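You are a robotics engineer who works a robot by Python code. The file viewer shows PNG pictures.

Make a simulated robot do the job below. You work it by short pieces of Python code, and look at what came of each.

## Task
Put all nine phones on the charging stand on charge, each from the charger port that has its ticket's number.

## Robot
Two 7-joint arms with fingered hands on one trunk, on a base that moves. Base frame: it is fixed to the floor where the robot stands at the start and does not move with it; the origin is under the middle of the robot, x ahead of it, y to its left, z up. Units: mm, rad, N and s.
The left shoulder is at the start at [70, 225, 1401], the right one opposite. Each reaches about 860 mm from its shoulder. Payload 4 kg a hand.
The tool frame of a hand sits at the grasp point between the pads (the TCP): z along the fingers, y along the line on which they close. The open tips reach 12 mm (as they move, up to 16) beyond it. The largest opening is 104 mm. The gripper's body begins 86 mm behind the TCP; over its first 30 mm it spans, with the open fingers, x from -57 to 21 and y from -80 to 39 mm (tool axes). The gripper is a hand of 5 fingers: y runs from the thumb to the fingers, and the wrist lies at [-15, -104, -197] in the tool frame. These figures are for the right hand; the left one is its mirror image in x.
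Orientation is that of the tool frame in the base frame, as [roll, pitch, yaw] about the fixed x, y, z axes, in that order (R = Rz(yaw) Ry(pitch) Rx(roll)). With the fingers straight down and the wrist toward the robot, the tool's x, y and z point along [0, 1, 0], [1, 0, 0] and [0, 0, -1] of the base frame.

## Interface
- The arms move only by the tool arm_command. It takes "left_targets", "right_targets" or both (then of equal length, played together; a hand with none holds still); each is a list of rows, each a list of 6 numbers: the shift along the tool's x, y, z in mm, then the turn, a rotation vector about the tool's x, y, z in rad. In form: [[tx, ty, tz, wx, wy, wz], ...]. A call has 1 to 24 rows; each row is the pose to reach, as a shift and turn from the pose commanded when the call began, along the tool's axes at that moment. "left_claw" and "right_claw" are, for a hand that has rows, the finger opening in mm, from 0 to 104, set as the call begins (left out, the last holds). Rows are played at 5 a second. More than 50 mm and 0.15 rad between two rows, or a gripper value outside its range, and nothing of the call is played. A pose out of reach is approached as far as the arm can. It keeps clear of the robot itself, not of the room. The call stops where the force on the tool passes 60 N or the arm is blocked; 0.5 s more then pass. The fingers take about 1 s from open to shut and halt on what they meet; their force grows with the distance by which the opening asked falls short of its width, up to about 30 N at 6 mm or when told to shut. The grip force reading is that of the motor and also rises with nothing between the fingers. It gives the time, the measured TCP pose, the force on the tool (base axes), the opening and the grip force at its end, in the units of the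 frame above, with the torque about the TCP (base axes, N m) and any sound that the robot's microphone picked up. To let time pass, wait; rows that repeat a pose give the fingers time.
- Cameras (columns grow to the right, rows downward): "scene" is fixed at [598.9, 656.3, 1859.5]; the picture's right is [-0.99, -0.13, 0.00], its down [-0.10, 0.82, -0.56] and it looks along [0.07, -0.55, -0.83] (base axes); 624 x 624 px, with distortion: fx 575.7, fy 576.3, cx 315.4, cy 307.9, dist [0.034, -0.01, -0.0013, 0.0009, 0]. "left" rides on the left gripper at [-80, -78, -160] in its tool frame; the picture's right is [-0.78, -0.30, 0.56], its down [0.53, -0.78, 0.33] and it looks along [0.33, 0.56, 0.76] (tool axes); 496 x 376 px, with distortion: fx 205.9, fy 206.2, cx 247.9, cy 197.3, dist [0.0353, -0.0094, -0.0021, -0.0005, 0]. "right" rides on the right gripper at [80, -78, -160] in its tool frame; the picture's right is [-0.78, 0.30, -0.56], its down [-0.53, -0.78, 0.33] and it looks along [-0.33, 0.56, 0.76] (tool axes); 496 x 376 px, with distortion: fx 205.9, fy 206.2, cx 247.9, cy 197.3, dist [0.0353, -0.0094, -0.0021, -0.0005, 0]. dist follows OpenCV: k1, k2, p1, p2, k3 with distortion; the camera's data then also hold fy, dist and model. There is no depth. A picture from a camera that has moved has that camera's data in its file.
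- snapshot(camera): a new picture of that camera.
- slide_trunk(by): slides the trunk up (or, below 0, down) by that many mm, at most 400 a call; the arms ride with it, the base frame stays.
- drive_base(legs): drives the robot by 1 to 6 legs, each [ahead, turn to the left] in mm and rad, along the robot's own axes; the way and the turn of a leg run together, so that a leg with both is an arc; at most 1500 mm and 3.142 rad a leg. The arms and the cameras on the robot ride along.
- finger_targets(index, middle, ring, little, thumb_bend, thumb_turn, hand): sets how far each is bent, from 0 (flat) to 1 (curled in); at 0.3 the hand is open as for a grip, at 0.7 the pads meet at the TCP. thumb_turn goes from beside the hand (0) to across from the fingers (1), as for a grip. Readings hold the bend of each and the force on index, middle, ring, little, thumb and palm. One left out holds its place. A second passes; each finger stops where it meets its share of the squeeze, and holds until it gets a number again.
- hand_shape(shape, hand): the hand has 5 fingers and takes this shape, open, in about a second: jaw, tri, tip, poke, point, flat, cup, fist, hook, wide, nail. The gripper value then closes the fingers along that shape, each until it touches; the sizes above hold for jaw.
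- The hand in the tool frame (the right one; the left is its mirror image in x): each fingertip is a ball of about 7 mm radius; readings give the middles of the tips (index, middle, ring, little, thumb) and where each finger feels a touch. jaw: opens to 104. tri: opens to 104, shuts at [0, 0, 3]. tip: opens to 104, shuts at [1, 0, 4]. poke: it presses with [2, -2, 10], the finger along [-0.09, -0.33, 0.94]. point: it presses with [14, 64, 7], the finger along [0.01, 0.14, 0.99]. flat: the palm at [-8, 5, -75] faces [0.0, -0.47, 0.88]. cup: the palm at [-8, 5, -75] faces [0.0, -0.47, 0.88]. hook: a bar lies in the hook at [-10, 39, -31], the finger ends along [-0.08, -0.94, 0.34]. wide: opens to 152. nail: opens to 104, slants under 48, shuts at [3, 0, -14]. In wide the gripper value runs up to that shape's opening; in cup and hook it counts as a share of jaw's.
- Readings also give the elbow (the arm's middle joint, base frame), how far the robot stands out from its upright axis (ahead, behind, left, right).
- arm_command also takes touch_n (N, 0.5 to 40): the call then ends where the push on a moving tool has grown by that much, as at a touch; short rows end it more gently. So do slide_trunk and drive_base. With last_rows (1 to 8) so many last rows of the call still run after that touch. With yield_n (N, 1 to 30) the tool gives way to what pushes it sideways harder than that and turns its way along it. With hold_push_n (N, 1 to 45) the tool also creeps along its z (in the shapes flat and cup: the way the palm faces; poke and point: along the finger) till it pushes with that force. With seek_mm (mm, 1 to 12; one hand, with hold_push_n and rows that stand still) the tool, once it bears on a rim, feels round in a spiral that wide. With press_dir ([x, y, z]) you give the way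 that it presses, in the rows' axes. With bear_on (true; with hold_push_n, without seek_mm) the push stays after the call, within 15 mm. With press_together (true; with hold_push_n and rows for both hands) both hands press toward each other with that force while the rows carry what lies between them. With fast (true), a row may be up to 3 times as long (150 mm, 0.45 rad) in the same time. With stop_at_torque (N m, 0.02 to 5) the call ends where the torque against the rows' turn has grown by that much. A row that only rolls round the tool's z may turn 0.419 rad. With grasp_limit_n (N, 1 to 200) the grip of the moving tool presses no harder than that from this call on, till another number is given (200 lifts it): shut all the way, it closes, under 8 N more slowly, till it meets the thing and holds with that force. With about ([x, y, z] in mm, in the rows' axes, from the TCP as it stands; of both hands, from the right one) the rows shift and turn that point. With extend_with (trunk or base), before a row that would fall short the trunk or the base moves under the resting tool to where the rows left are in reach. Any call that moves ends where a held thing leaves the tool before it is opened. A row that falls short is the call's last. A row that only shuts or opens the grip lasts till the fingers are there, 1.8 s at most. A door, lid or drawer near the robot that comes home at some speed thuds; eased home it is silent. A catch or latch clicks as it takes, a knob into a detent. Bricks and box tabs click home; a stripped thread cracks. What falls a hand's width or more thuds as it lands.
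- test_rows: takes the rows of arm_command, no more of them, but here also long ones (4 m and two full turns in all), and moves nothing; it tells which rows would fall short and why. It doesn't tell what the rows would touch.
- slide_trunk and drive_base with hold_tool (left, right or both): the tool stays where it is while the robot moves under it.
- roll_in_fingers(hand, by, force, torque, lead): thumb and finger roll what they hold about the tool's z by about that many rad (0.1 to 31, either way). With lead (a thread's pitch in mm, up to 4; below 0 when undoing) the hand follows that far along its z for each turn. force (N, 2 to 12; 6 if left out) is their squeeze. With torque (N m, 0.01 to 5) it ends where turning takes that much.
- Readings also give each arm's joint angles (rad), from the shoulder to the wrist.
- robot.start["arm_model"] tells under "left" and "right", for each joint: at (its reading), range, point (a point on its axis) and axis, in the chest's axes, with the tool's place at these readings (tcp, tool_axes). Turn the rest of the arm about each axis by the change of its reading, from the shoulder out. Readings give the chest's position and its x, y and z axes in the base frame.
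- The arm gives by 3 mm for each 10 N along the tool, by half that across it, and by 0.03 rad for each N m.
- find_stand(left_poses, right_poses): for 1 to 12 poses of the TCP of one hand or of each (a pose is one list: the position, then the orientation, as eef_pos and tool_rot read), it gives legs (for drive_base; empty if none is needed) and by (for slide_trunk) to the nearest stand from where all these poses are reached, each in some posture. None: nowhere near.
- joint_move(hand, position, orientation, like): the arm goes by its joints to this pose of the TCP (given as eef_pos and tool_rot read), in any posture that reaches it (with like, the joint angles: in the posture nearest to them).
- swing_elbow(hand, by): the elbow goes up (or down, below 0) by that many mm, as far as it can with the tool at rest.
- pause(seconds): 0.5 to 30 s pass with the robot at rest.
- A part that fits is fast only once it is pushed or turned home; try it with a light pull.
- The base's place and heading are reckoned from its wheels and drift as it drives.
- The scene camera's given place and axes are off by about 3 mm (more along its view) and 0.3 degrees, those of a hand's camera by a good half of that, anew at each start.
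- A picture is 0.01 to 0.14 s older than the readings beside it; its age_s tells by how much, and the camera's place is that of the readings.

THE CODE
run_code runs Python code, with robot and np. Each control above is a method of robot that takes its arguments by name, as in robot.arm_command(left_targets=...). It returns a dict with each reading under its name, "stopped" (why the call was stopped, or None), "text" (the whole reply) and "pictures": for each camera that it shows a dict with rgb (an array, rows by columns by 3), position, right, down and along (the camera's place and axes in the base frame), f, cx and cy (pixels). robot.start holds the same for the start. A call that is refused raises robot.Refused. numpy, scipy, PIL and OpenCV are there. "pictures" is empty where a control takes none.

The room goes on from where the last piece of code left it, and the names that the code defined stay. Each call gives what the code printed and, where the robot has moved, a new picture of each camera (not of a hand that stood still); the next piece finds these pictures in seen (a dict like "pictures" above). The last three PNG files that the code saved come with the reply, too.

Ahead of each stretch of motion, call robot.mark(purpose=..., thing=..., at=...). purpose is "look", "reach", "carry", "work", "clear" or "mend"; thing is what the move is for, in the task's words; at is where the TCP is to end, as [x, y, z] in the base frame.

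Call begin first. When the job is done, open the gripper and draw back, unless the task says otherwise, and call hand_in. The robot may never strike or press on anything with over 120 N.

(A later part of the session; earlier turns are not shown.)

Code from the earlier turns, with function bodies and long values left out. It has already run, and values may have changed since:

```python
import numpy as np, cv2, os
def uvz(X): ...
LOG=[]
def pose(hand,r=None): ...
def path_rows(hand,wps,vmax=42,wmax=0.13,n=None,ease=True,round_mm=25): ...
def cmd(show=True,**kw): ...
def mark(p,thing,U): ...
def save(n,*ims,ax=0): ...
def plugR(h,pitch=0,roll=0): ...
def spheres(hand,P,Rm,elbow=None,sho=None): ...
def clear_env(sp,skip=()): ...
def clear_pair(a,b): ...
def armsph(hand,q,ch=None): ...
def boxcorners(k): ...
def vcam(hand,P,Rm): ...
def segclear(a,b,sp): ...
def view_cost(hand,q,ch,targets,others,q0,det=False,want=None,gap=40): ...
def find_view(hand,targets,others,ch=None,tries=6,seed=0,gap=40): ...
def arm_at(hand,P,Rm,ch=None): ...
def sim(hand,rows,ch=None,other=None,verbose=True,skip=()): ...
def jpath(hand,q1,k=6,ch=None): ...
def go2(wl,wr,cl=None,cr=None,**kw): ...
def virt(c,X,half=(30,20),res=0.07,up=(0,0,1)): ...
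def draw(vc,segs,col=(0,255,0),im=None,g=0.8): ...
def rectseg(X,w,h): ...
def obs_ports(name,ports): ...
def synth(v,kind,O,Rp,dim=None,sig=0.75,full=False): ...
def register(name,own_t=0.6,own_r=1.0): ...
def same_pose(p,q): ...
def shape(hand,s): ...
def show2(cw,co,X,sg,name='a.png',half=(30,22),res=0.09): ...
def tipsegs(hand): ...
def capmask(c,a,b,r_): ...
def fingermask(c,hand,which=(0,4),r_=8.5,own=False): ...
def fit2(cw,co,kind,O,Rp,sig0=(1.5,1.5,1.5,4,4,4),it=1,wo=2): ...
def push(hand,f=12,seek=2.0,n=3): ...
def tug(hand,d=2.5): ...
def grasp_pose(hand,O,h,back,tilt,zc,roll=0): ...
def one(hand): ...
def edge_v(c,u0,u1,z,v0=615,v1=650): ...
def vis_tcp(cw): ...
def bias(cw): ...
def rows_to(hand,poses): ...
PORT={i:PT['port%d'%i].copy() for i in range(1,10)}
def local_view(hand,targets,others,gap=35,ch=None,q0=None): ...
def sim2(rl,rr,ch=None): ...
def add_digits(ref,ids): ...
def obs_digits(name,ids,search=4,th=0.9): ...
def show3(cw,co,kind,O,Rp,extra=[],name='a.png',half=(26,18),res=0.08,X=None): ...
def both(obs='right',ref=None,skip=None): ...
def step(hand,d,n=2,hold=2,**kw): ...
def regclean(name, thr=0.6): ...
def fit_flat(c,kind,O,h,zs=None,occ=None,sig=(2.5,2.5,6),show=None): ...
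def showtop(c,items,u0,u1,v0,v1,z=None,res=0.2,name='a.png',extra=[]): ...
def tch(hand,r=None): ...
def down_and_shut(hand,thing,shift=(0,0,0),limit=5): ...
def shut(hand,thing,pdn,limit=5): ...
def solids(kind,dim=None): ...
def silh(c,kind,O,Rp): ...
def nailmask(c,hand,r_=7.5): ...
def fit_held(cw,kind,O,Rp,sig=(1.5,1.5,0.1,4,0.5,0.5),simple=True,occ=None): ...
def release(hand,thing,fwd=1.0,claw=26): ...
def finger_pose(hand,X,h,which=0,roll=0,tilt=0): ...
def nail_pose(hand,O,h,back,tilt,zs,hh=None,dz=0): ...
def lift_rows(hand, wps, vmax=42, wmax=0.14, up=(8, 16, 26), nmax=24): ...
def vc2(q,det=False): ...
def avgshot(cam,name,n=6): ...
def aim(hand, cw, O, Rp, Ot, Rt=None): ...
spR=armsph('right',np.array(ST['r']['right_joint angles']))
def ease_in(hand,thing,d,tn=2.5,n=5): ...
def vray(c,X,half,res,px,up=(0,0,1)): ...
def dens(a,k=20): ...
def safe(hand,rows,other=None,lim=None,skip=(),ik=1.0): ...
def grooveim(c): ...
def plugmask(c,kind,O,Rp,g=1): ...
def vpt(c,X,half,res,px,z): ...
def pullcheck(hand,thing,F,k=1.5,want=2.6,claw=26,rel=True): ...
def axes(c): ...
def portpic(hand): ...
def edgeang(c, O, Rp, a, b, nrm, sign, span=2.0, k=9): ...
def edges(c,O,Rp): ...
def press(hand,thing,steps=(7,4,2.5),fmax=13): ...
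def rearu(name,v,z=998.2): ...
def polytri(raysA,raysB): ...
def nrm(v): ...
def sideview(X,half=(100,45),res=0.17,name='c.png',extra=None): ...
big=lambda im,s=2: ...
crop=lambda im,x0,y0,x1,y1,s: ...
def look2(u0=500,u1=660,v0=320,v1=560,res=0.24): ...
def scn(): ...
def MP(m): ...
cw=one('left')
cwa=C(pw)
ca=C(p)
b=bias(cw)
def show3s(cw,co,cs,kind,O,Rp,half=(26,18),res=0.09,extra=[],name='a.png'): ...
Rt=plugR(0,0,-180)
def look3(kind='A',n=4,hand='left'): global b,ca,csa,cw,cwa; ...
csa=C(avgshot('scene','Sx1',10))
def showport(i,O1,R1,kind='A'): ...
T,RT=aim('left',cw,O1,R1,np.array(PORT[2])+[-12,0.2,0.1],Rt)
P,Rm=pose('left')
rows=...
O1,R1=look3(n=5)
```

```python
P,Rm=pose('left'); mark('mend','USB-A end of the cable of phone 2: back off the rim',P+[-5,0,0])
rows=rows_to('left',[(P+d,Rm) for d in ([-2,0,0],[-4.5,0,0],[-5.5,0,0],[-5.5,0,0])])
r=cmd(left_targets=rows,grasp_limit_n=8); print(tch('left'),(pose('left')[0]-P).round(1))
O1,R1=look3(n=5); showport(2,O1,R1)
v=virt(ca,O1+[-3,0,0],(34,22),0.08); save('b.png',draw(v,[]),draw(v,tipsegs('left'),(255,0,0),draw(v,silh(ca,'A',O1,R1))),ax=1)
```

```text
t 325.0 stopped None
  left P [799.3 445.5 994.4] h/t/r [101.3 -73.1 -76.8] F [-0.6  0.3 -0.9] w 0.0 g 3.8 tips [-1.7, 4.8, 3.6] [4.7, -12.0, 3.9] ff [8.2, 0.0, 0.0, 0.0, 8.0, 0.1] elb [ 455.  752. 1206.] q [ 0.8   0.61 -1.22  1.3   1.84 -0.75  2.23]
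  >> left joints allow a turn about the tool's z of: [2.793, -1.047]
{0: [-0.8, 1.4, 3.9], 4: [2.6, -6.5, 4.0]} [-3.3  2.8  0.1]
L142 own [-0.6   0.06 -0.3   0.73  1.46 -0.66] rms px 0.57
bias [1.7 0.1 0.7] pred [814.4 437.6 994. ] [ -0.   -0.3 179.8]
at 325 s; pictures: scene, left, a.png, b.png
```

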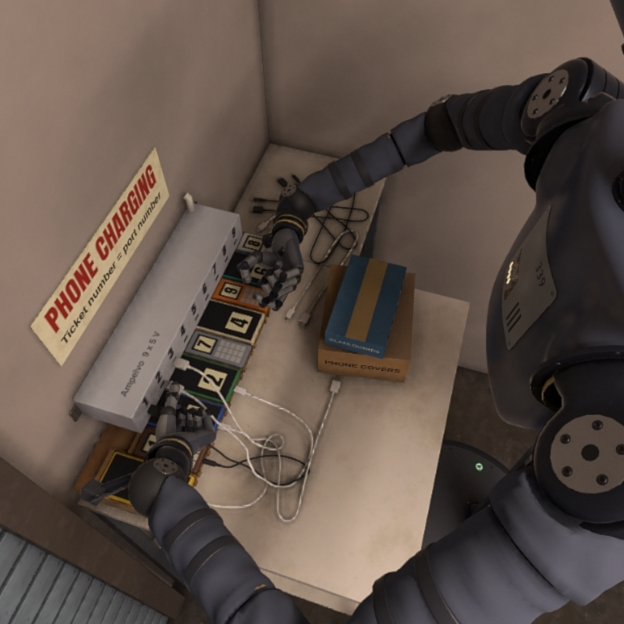

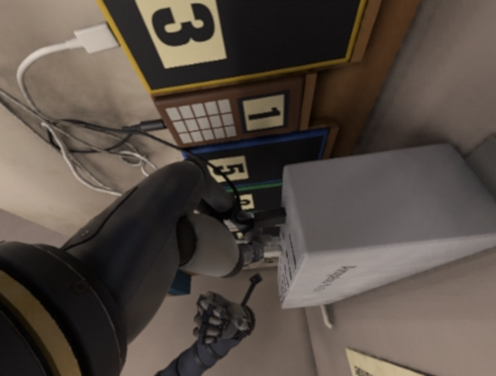

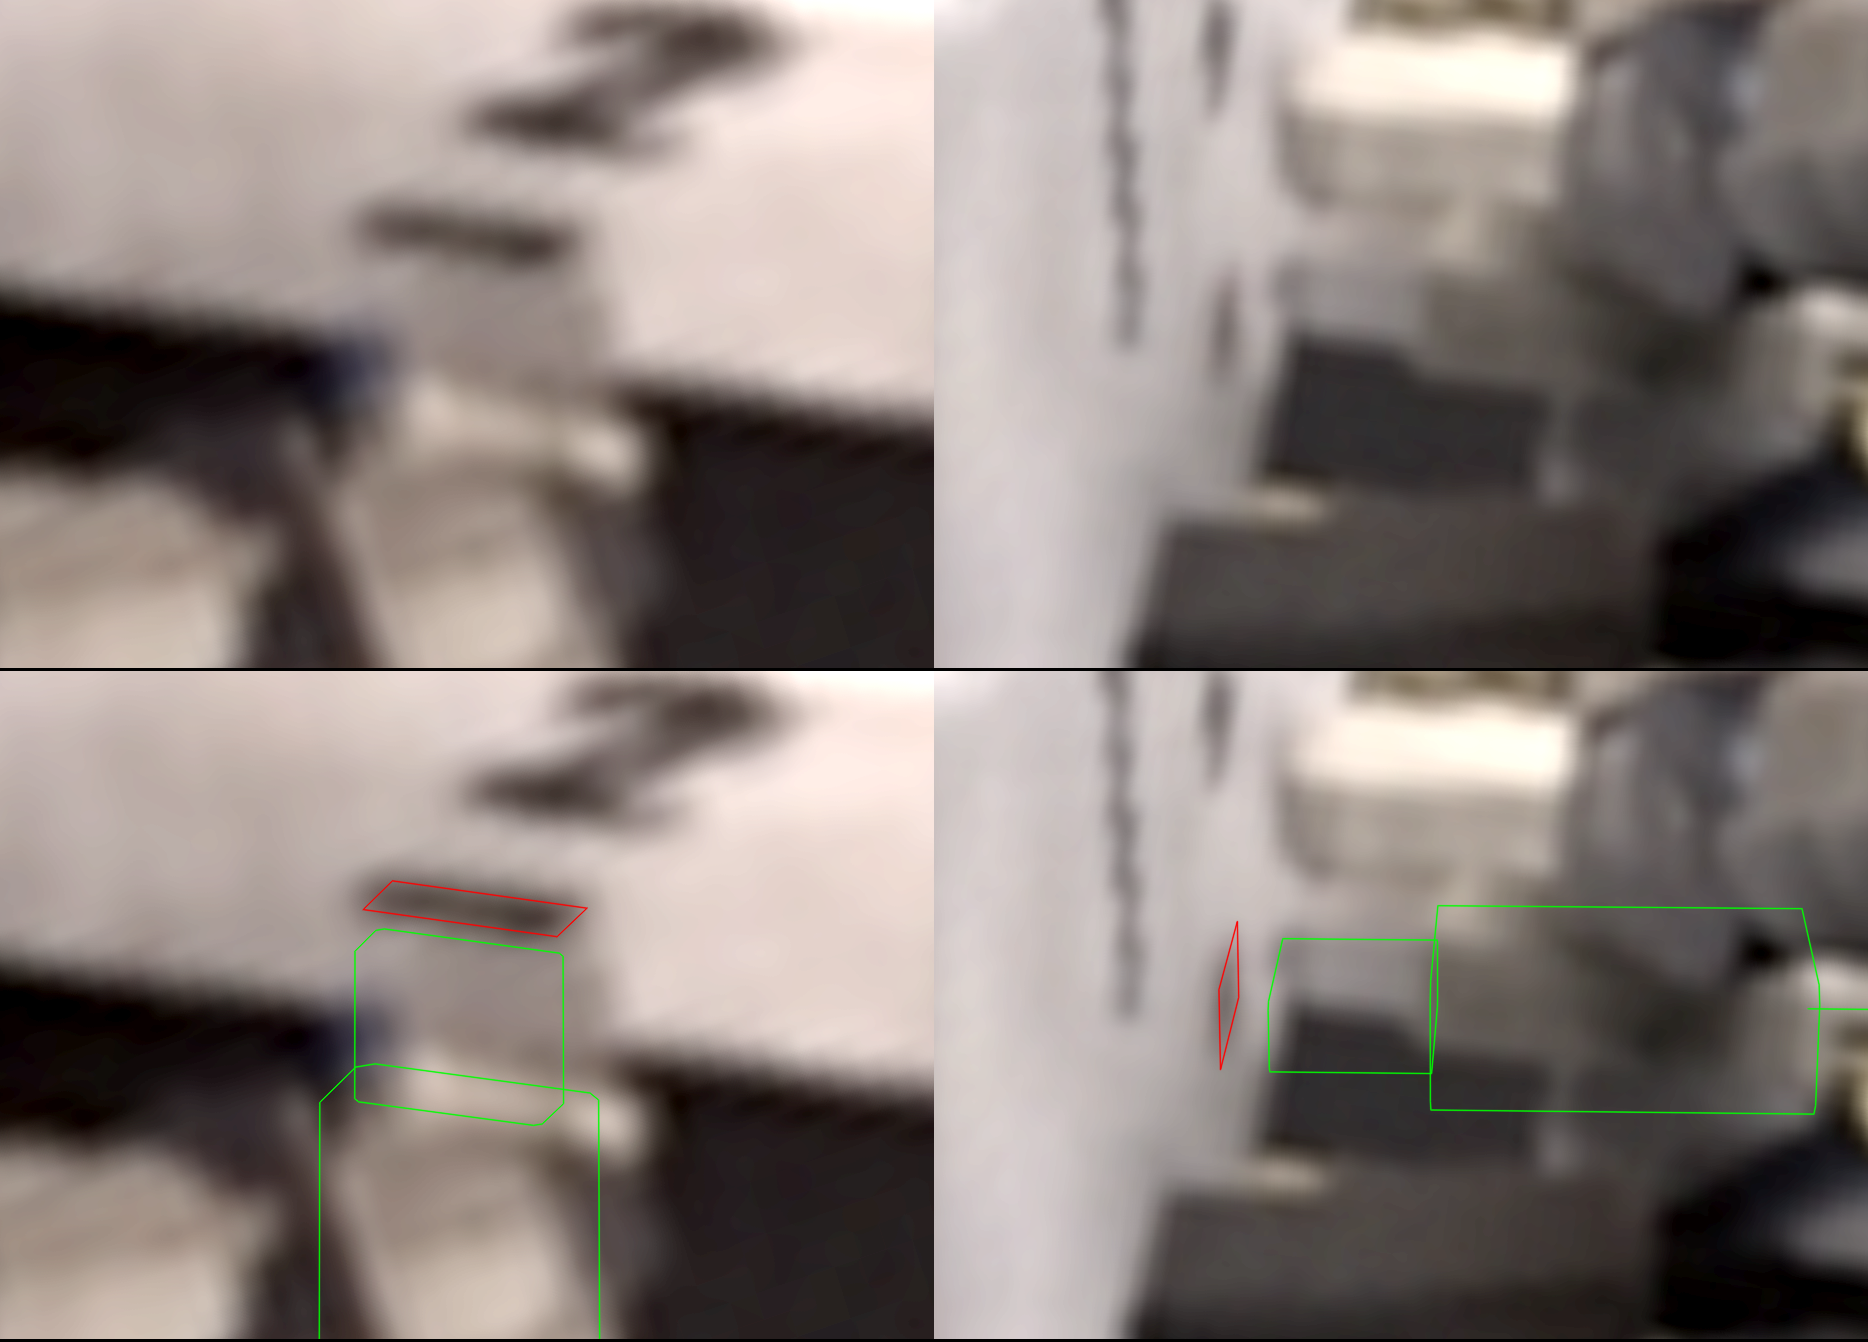

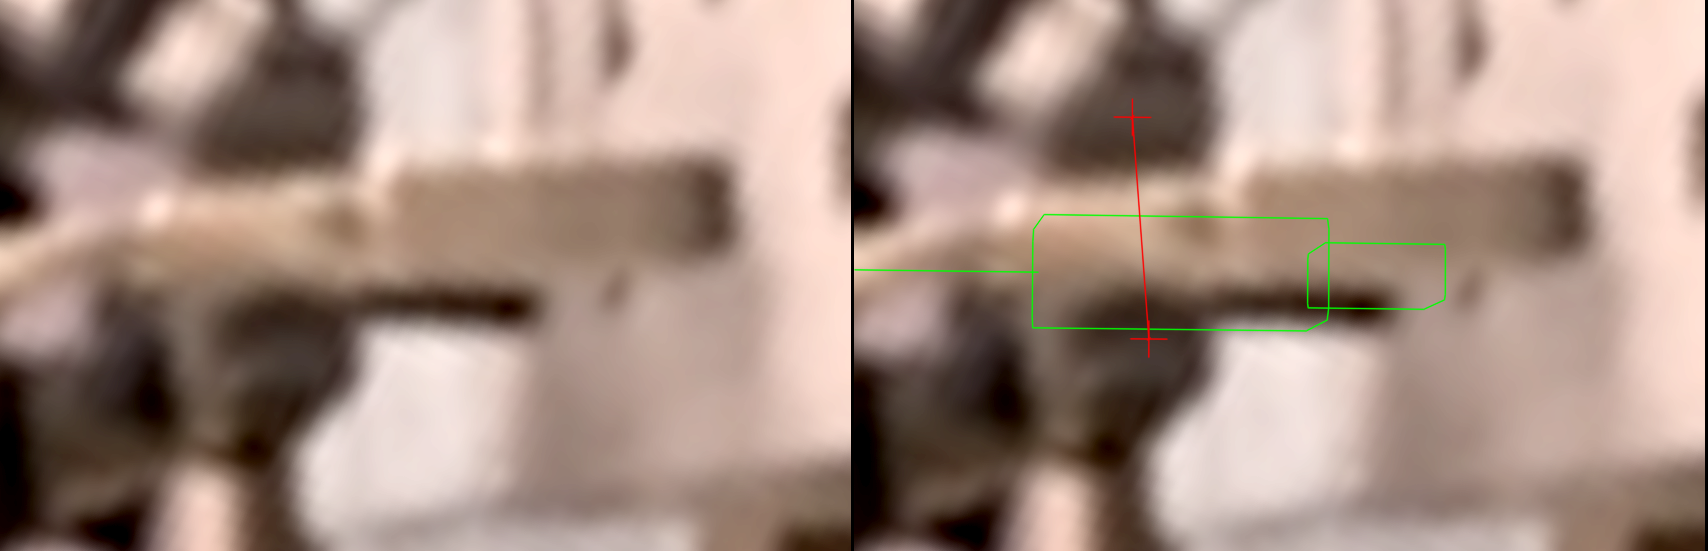

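```python
def tipmove(hand,tip,d,dh=0,dp=0,dr=0):
    # pose that turns the held plug about its tip (vision coords + bias) and shifts it
    P,Rm=pose(hand); Q=plugR(dh,dp,dr); tp=np.array(tip)+b
    return tp+Q@(P-tp)+np.array(d,float),Q@Rm
tip=np.array([823.3,435.85,997.6])
P,Rm=pose('left'); R1=plugR(-2,5.5,-180); O1=tip-R1[:,0]*9.5; INHt=(Rm.T@(O1+b-P),Rm.T@R1)
T,RT=tipmove('left',tip,[1.3,1.15,-3.4],dh=2,dp=-5.5); print((T-P).round(1))
mark('work','USB-A end of the cable of phone 2 into port 2',T+[11,0,0])
rows=path_rows('left',[(T,RT)],n=3)
r=cmd(left_targets=safe('left',rows+[rows[-1]],spR),touch_n=2); print(tch('left'))
O1,R1=look3(n=5); showport(2,O1,R1)
```

```text
[ 0.7  0.2 -0.9]
left 4 rows; q [ 0.83  0.6  -1.24  1.28  1.85 -0.8   2.33] {'stand': (29.6, 0), 'charger': (11.3, 2), 'ikerr': (-0.2, 1)}
t 326.2 stopped None
  left P [799.2 444.3 995. ] h/t/r [100.2 -69.9 -71.7] F [-0.1 -0.7 -1.7] w 0.0 g 3.6 tips [-1.7, 4.8, 3.6] [4.7, -12.0, 3.9] ff [8.2, 0.0, 0.1, 0.0, 8.1, 0.0] elb [ 459.  750. 1212.] q [ 0.83  0.6  -1.24  1.3   1.84 -0.79  2.34]
  >> left joints allow a turn about the tool's z of: [3.142, -1.047]
{0: [0.1, 1.2, 4.2], 4: [2.7, -6.7, 3.7]}
L143 own [-0.44 -0.86 -0.52  1.23  1.46 -0.37] rms px 0.30
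bias [ 0.4 -1.2  1.6] pred [815.4 436.7 995. ] [ -0.1   0.3 179.8]
at 326 s; pictures: scene, left, a.png
```

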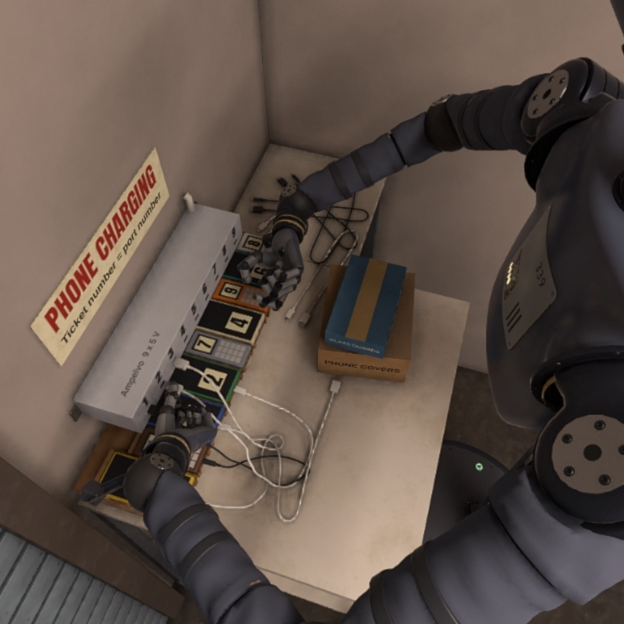

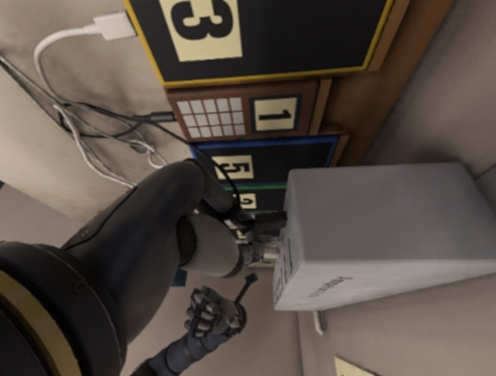

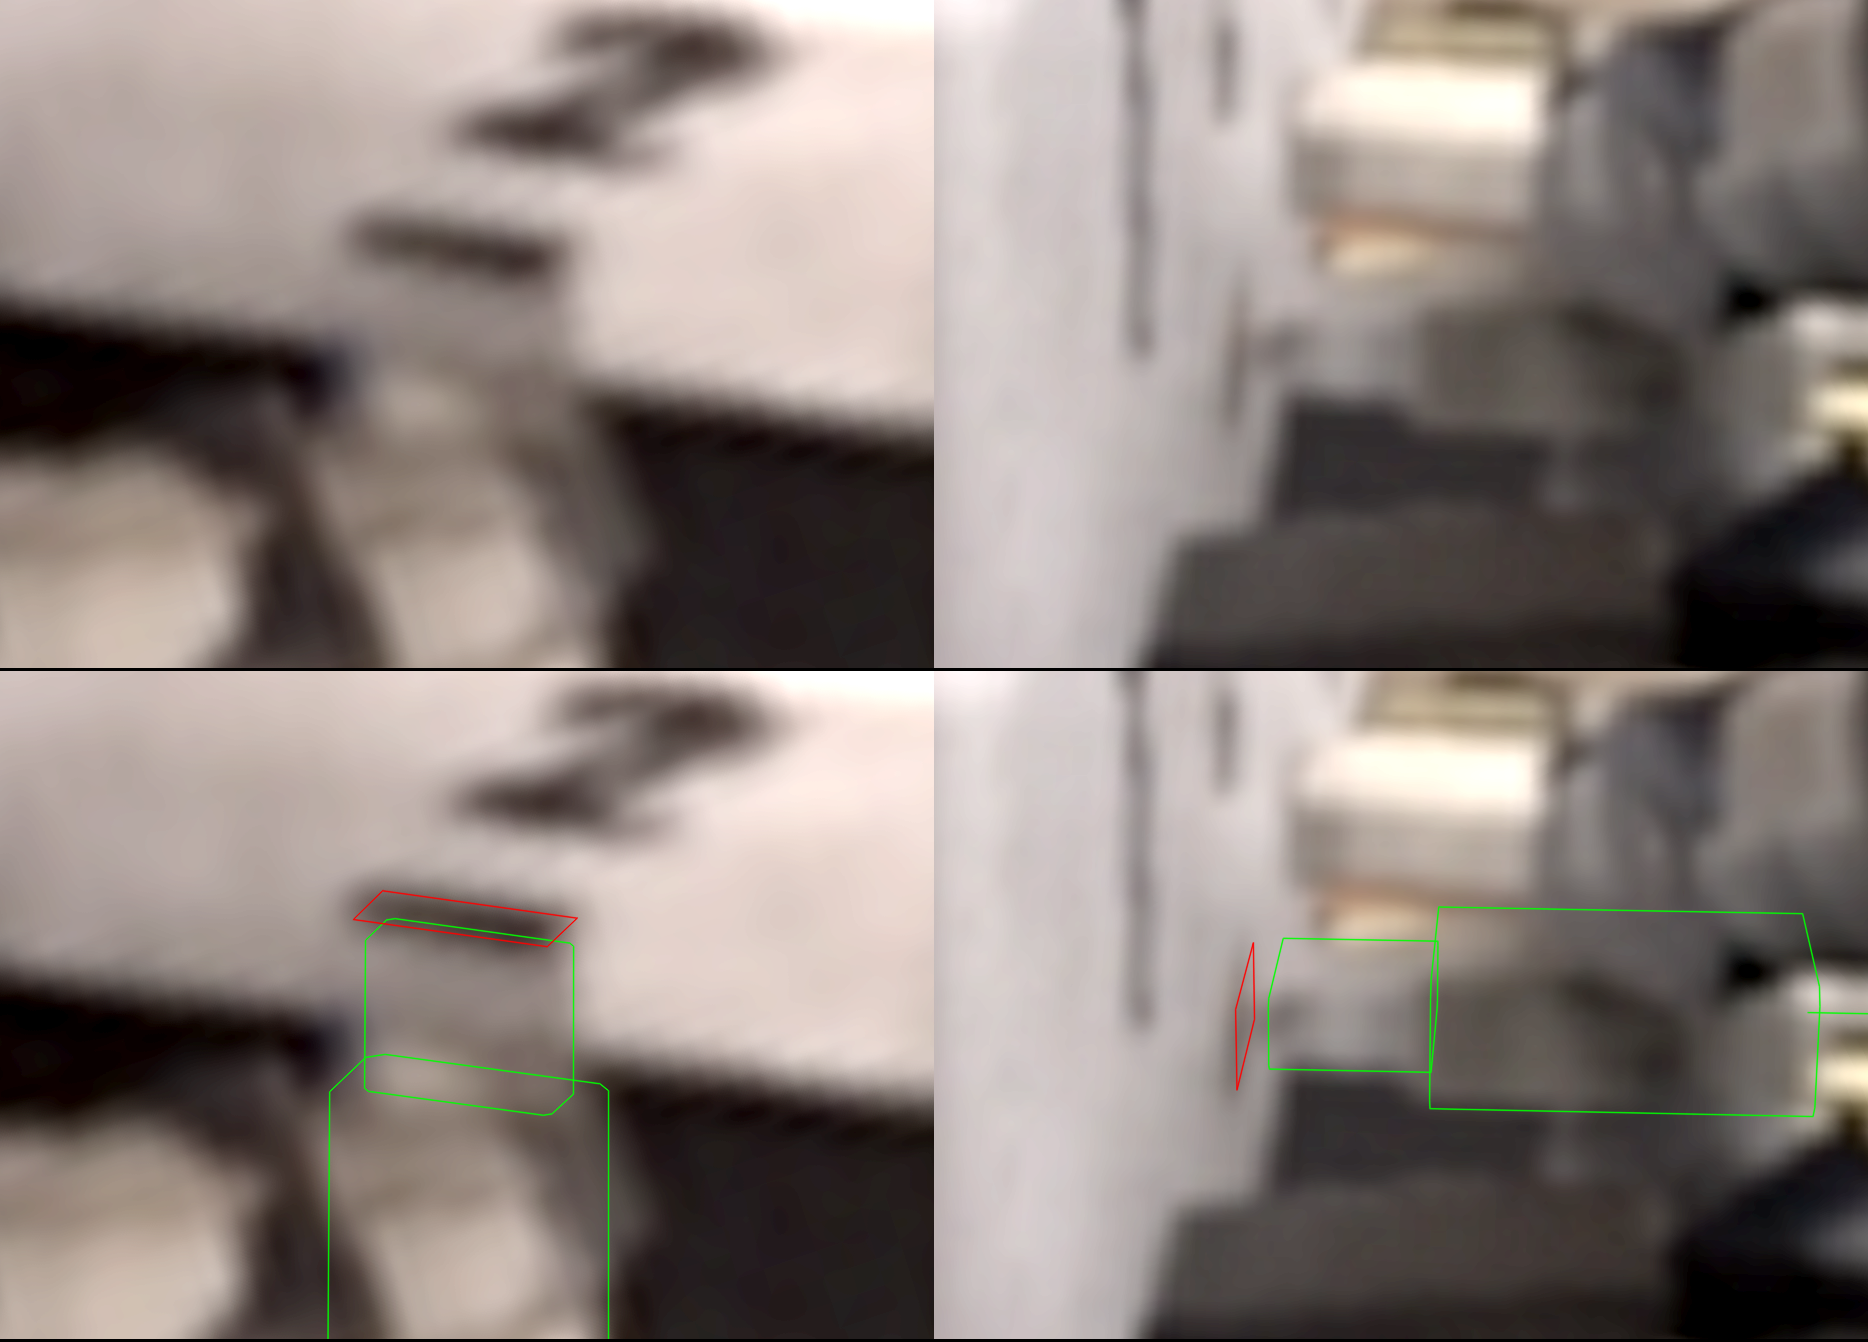

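```python
P,Rm=pose('left')
rows=rows_to('left',[(P+d,Rm) for d in ([0,0.5,-1.0],[0.7,0.5,-1.0],[2,0.5,-1.0],[3.5,0.5,-1.0],[5,0.5,-1.0],[6.5,0.5,-1.0],[6.5,0.5,-1.0])])
r=cmd(left_targets=rows,touch_n=2); print(tch('left'),(pose('left')[0]-P).round(1))
O1,R1=look3(n=5); showport(2,O1,R1)
```

```text
t 328.0 stopped stopped in row 6 (left hand): the force on the tool changed by as much as was asked; the commanded pose now lies on the row's line, as far along as the tool got
  left P [800.3 444.1 992.2] h/t/r [100.4 -70.  -71.8] F [-1.1  0.2 -1.2] w 0.0 g 5.1 tips [-1.7, 4.8, 3.6] [4.7, -12.0, 3.9] ff [8.5, 0.0, 0.1, 0.0, 8.4, 0.0] elb [ 459.  747. 1212.] q [ 0.83  0.59 -1.24  1.28  1.84 -0.79  2.33]
  >> left joints allow a turn about the tool's z of: [2.967, -1.047] | stopped in row 6 (left hand): the force on the tool changed by as much as was asked; the commanded pose now lies on the row's line, as far along as the tool got
{0: [-0.4, 0.9, 3.9], 4: [1.9, -7.1, 4.7]} [ 1.2 -0.2 -2.8]
L144 own [ 0.41 -0.54 -1.19  0.87  0.61  0.29] rms px 0.53
bias [-1.  -1.7 -0.1] pred [818.  437.2 993.9] [  0.1   0.4 179.8]
at 329 s; pictures: scene, a.png
```

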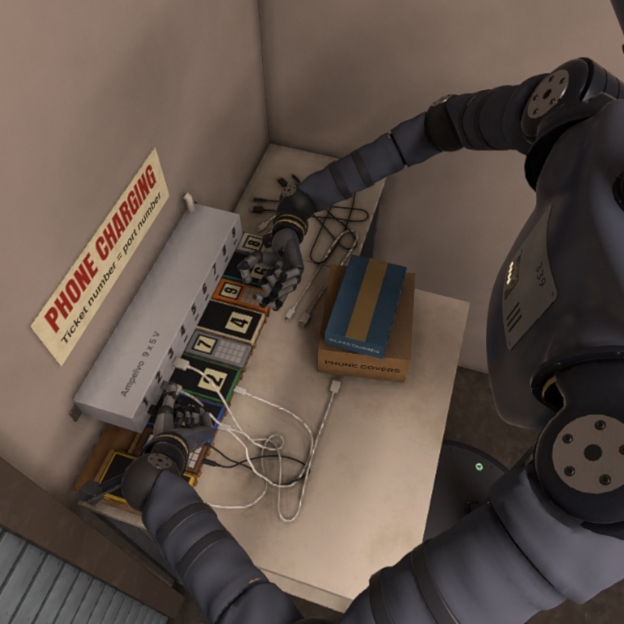

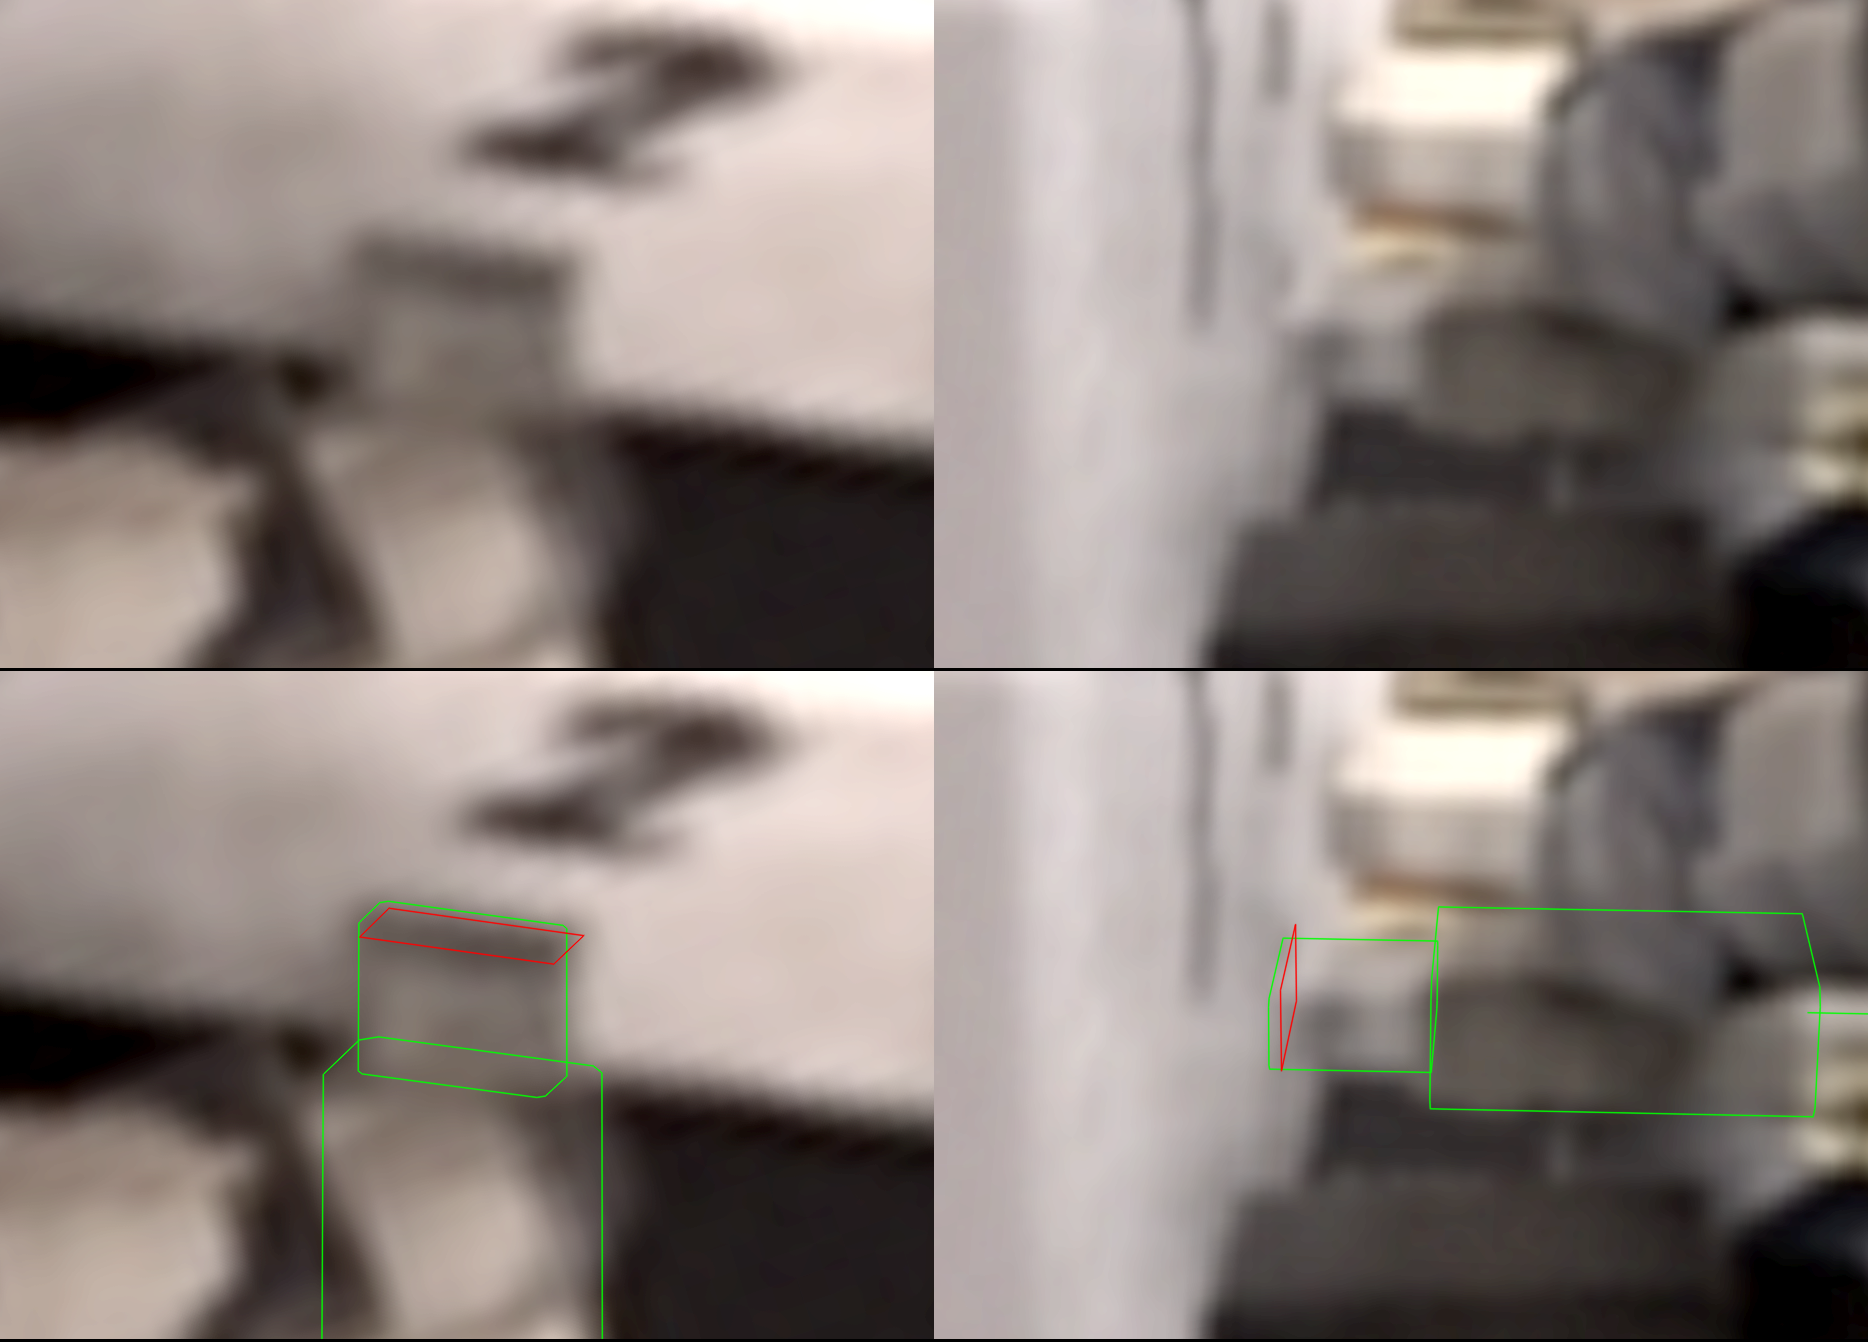

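```python
for l in LOG:
    P,Rm=pose('left',l)
    if P[0]>785 and P[2]>960:
        print(l['time'],P.round(1),'w',l['left_width'],'g',l['left_grip_force'],'F',uvz(l.get('left_mean force',l['left_force'])).round(1),(l['stopped'] or '')[:18],[x for x in l['text'].split('\n') if 'heard' in x])
```

```text
59.5 [ 789.4  391.4 1006.3] w 7.4 g 9.1 F [ 0.4 -0.3  0.2]  []
62.2 [ 809.2  393.6 1007.7] w 0.0 g 2.8 F [ 0.9 -0.9  0.1] stopped in row 11  []
80.3 [795.3 389.9 983.6] w 13.7 g 6.9 F [ 0.3 -0.6  0. ]  []
82.7 [805.2 389.1 983.7] w 13.8 g 10.9 F [-0.7 -0.1  0.5] stopped in row 9 ( []
83.9 [806.4 389.6 983.2] w 13.1 g 15.9 F [-3.8  0.9 -0. ]  []
84.8 [807.  389.5 982.7] w 13.0 g 16.0 F [-6.2  0.8 -0.6]  []
85.7 [808.1 389.3 983.3] w 13.0 g 16.1 F [-7.3  0.8 -0.1]  []
86.6 [809.2 389.7 983.1] w 12.7 g 16.2 F [-7.9  1.2 -0.7]  []
87.5 [810.5 389.8 984.3] w 12.7 g 15.7 F [-10.5   1.8  -1.3]  []
88.4 [815.7 389.4 983.4] w 12.8 g 16.1 F [-9.3  1.8 -0.8]  ['heard: snap']
89.8 [811.4 389.5 982.6] w 13.1 g 7.5 F [-0.1 -0.  -0.7]  []
91.1 [810.8 388.1 983.2] w 13.1 g 16.2 F [ 3.9 -1.  -1.1]  []
91.8 [810.3 388.7 984.3] w 17.1 g 0.0 F [ 0.5  0.4 -0.1]  []
208.4 [787.4 481.6 984.9] w 8.9 g 11.9 F [-0.5 -0.3  0.1]  []
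209.5 [796.8 483.5 985.1] w 8.9 g 11.5 F [ 0.7 -0.1 -0.4]  []
211.2 [804.6 482.  984.5] w 9.0 g 14.3 F [-0.5 -0.1  0.3] stopped in row 6 ( []
212.3 [805.8 483.8 983.5] w 9.0 g 18.4 F [-7.7  1.3  0.5]  []
213.4 [810.7 484.1 984.5] w 8.7 g 18.4 F [-9.3  1.5  0.8]  []
214.4 [812.3 483.2 985.4] w 8.6 g 17.5 F [-12.4   2.3   1.9]  []
215.5 [814.  481.7 987.1] w 8.7 g 18.2 F [-11.7   1.7   4.4]  []
216.5 [816.8 483.1 987.3] w 8.6 g 27.8 F [-10.4   0.3   2.1]  []
217.5 [817.2 482.5 987.3] w 8.1 g 28.0 F [-9.1  0.5  1.7]  ['heard: snap']
218.8 [816.6 483.8 988.1] w 7.3 g 28.5 F [3.5 0.5 2.4]  []
219.5 [814.4 482.5 987.1] w 11.2 g 0.0 F [0.5 0.5 0.1]  []
319.1 [789.2 443.6 994.6] w 0.7 g 8.5 F [-1.8 -0.  -0.1]  []
320.1 [797.4 444.4 993.5] w 0.0 g 8.5 F [-1.7 -0.6  0.1]  []
321.7 [801.4 441.6 995.2] w 0.0 g 15.5 F [-2.3 -0.  -1.8] stopped in row 5 ( []
323.5 [802.6 442.7 994.3] w 0.0 g 14.2 F [-2.5  0.  -1.3] stopped in row 6 ( []
325.0 [799.3 445.5 994.4] w 0.0 g 3.8 F [-0.6  0.3 -0.9]  []
326.2 [799.2 444.3 995. ] w 0.0 g 3.6 F [-0.1 -0.7 -1.7]  []
328.0 [800.3 444.1 992.2] w 0.0 g 5.1 F [-1.1  0.2 -1.2] stopped in row 6 ( []
at 329 s; pictures: none, as the robot has not moved
```

```python
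mark('work','press home the USB-A end of the cable of phone 2 in port 2',pose('left')[0]+[8,0,0])
r,F,heard=step('left',[4,0,0],n=3,hold=2,grasp_limit_n=16); print(r['left_fingertips'][0],r['left_fingertips'][4],r['left_grip_force'])
O1,R1=look3(n=4); showport(2,O1,R1)
```

```text
P [805.  445.6 991. ] F [-3.5  0.1 -1.5] w 0.0 ff 17.7 touch [-0.2, 2.0, 3.9] [3.6, -4.6, 3.7] [] None
[-1.8, 6.2, 5.0] [5.5, -9.0, 3.6] 15.8
L145 own [ 1.16 -0.26 -1.05  0.16  0.34  0.58] rms px 0.48
bias [ 0.5 -1.2 -0.2] pred [821.3 438.1 992.7] [  0.1   0.3 179.9]
at 330 s; pictures: scene, left, a.png
```

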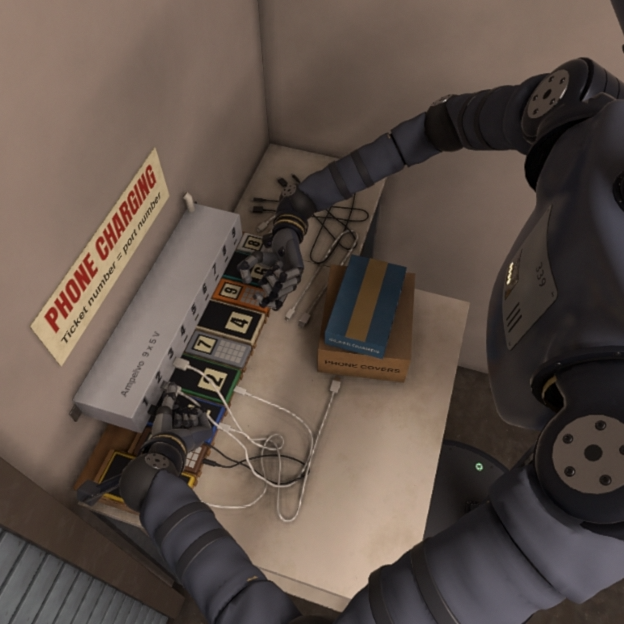

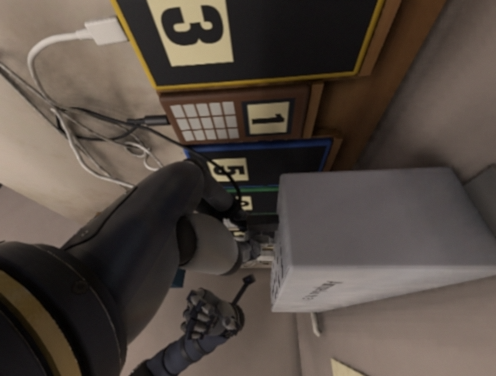

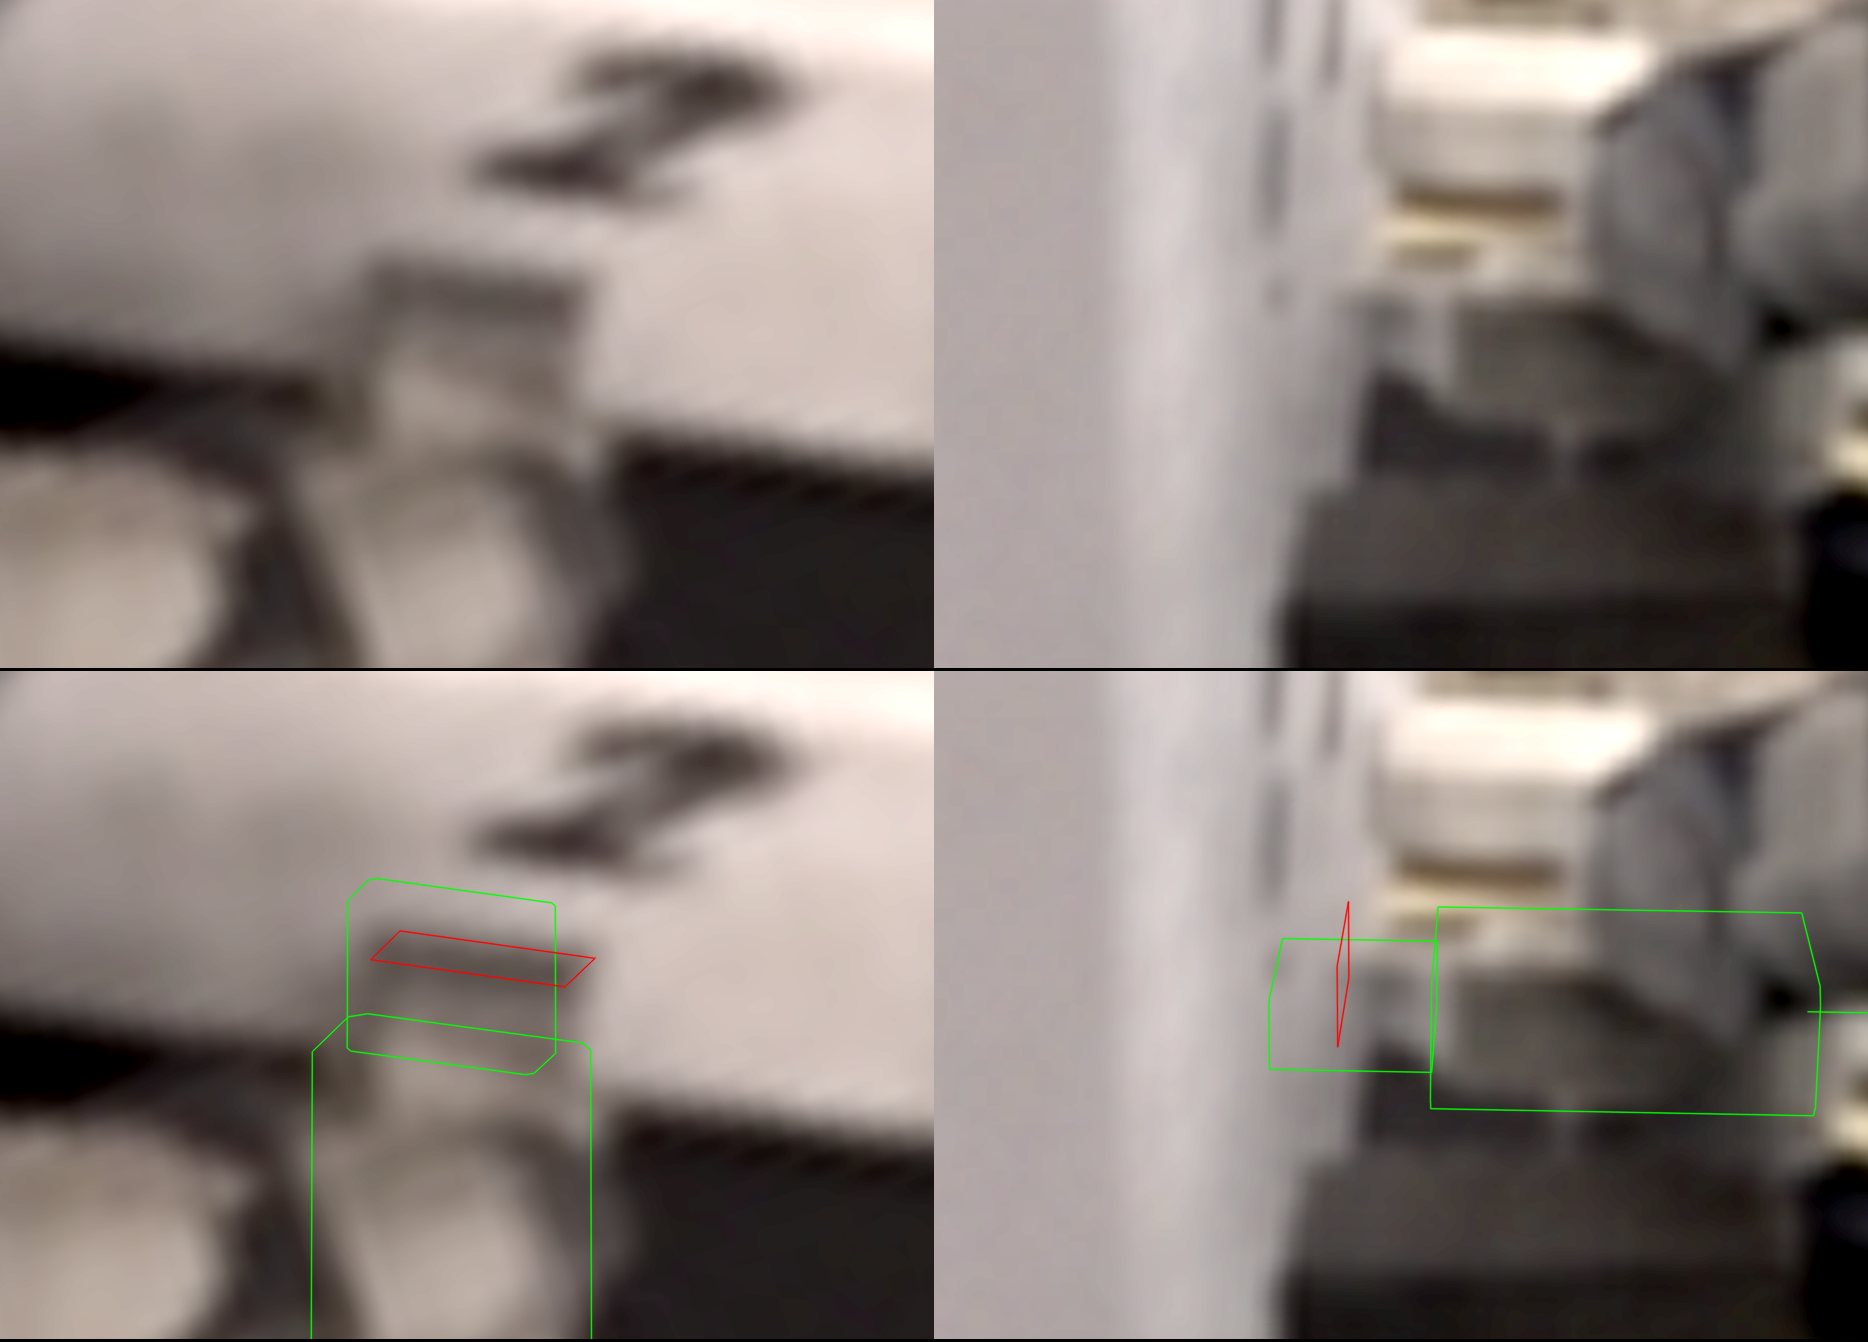

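```python
P,Rm=pose('left')
rows=rows_to('left',[(P+d,Rm) for d in ([0,-0.3,2],[1,-0.5,3.2],[2.5,-0.5,3.2],[4,-0.5,3.2],[4,-0.5,3.2],[4,-0.5,3.2])])
r=cmd(left_targets=rows); print(tch('left'),uvz(r['left_mean force']).round(1))
O1,R1=look3(n=4); showport(2,O1,R1)
```

```text
t 331.2 stopped None
  left P [806.5 445.5 993.1] h/t/r [ 99.2 -68.9 -71.3] F [-5.8  1.4 -4.3] w 0.0 g 16.0 tips [-1.9, 6.2, 4.8] [5.5, -9.0, 3.6] ff [20.2, 0.1, 0.1, 0.0, 17.0, 0.0] elb [ 466.  746. 1215.] q [ 0.84  0.58 -1.23  1.25  1.84 -0.81  2.33]
  >> left joints allow a turn about the tool's z of: [2.967, -1.047]
{0: [0.2, 2.9, 5.2], 4: [4.2, -4.0, 3.3]} [-6.7  1.  -4.1]
L146 own [-0.56 -1.03 -1.08  0.77  0.2   0.01] rms px 0.33
bias [ 1.4 -1.6  0.6] pred [821.8 438.4 993.8] [  -0.    -0.1 -179.9]
at 331 s; pictures: scene, a.png
```

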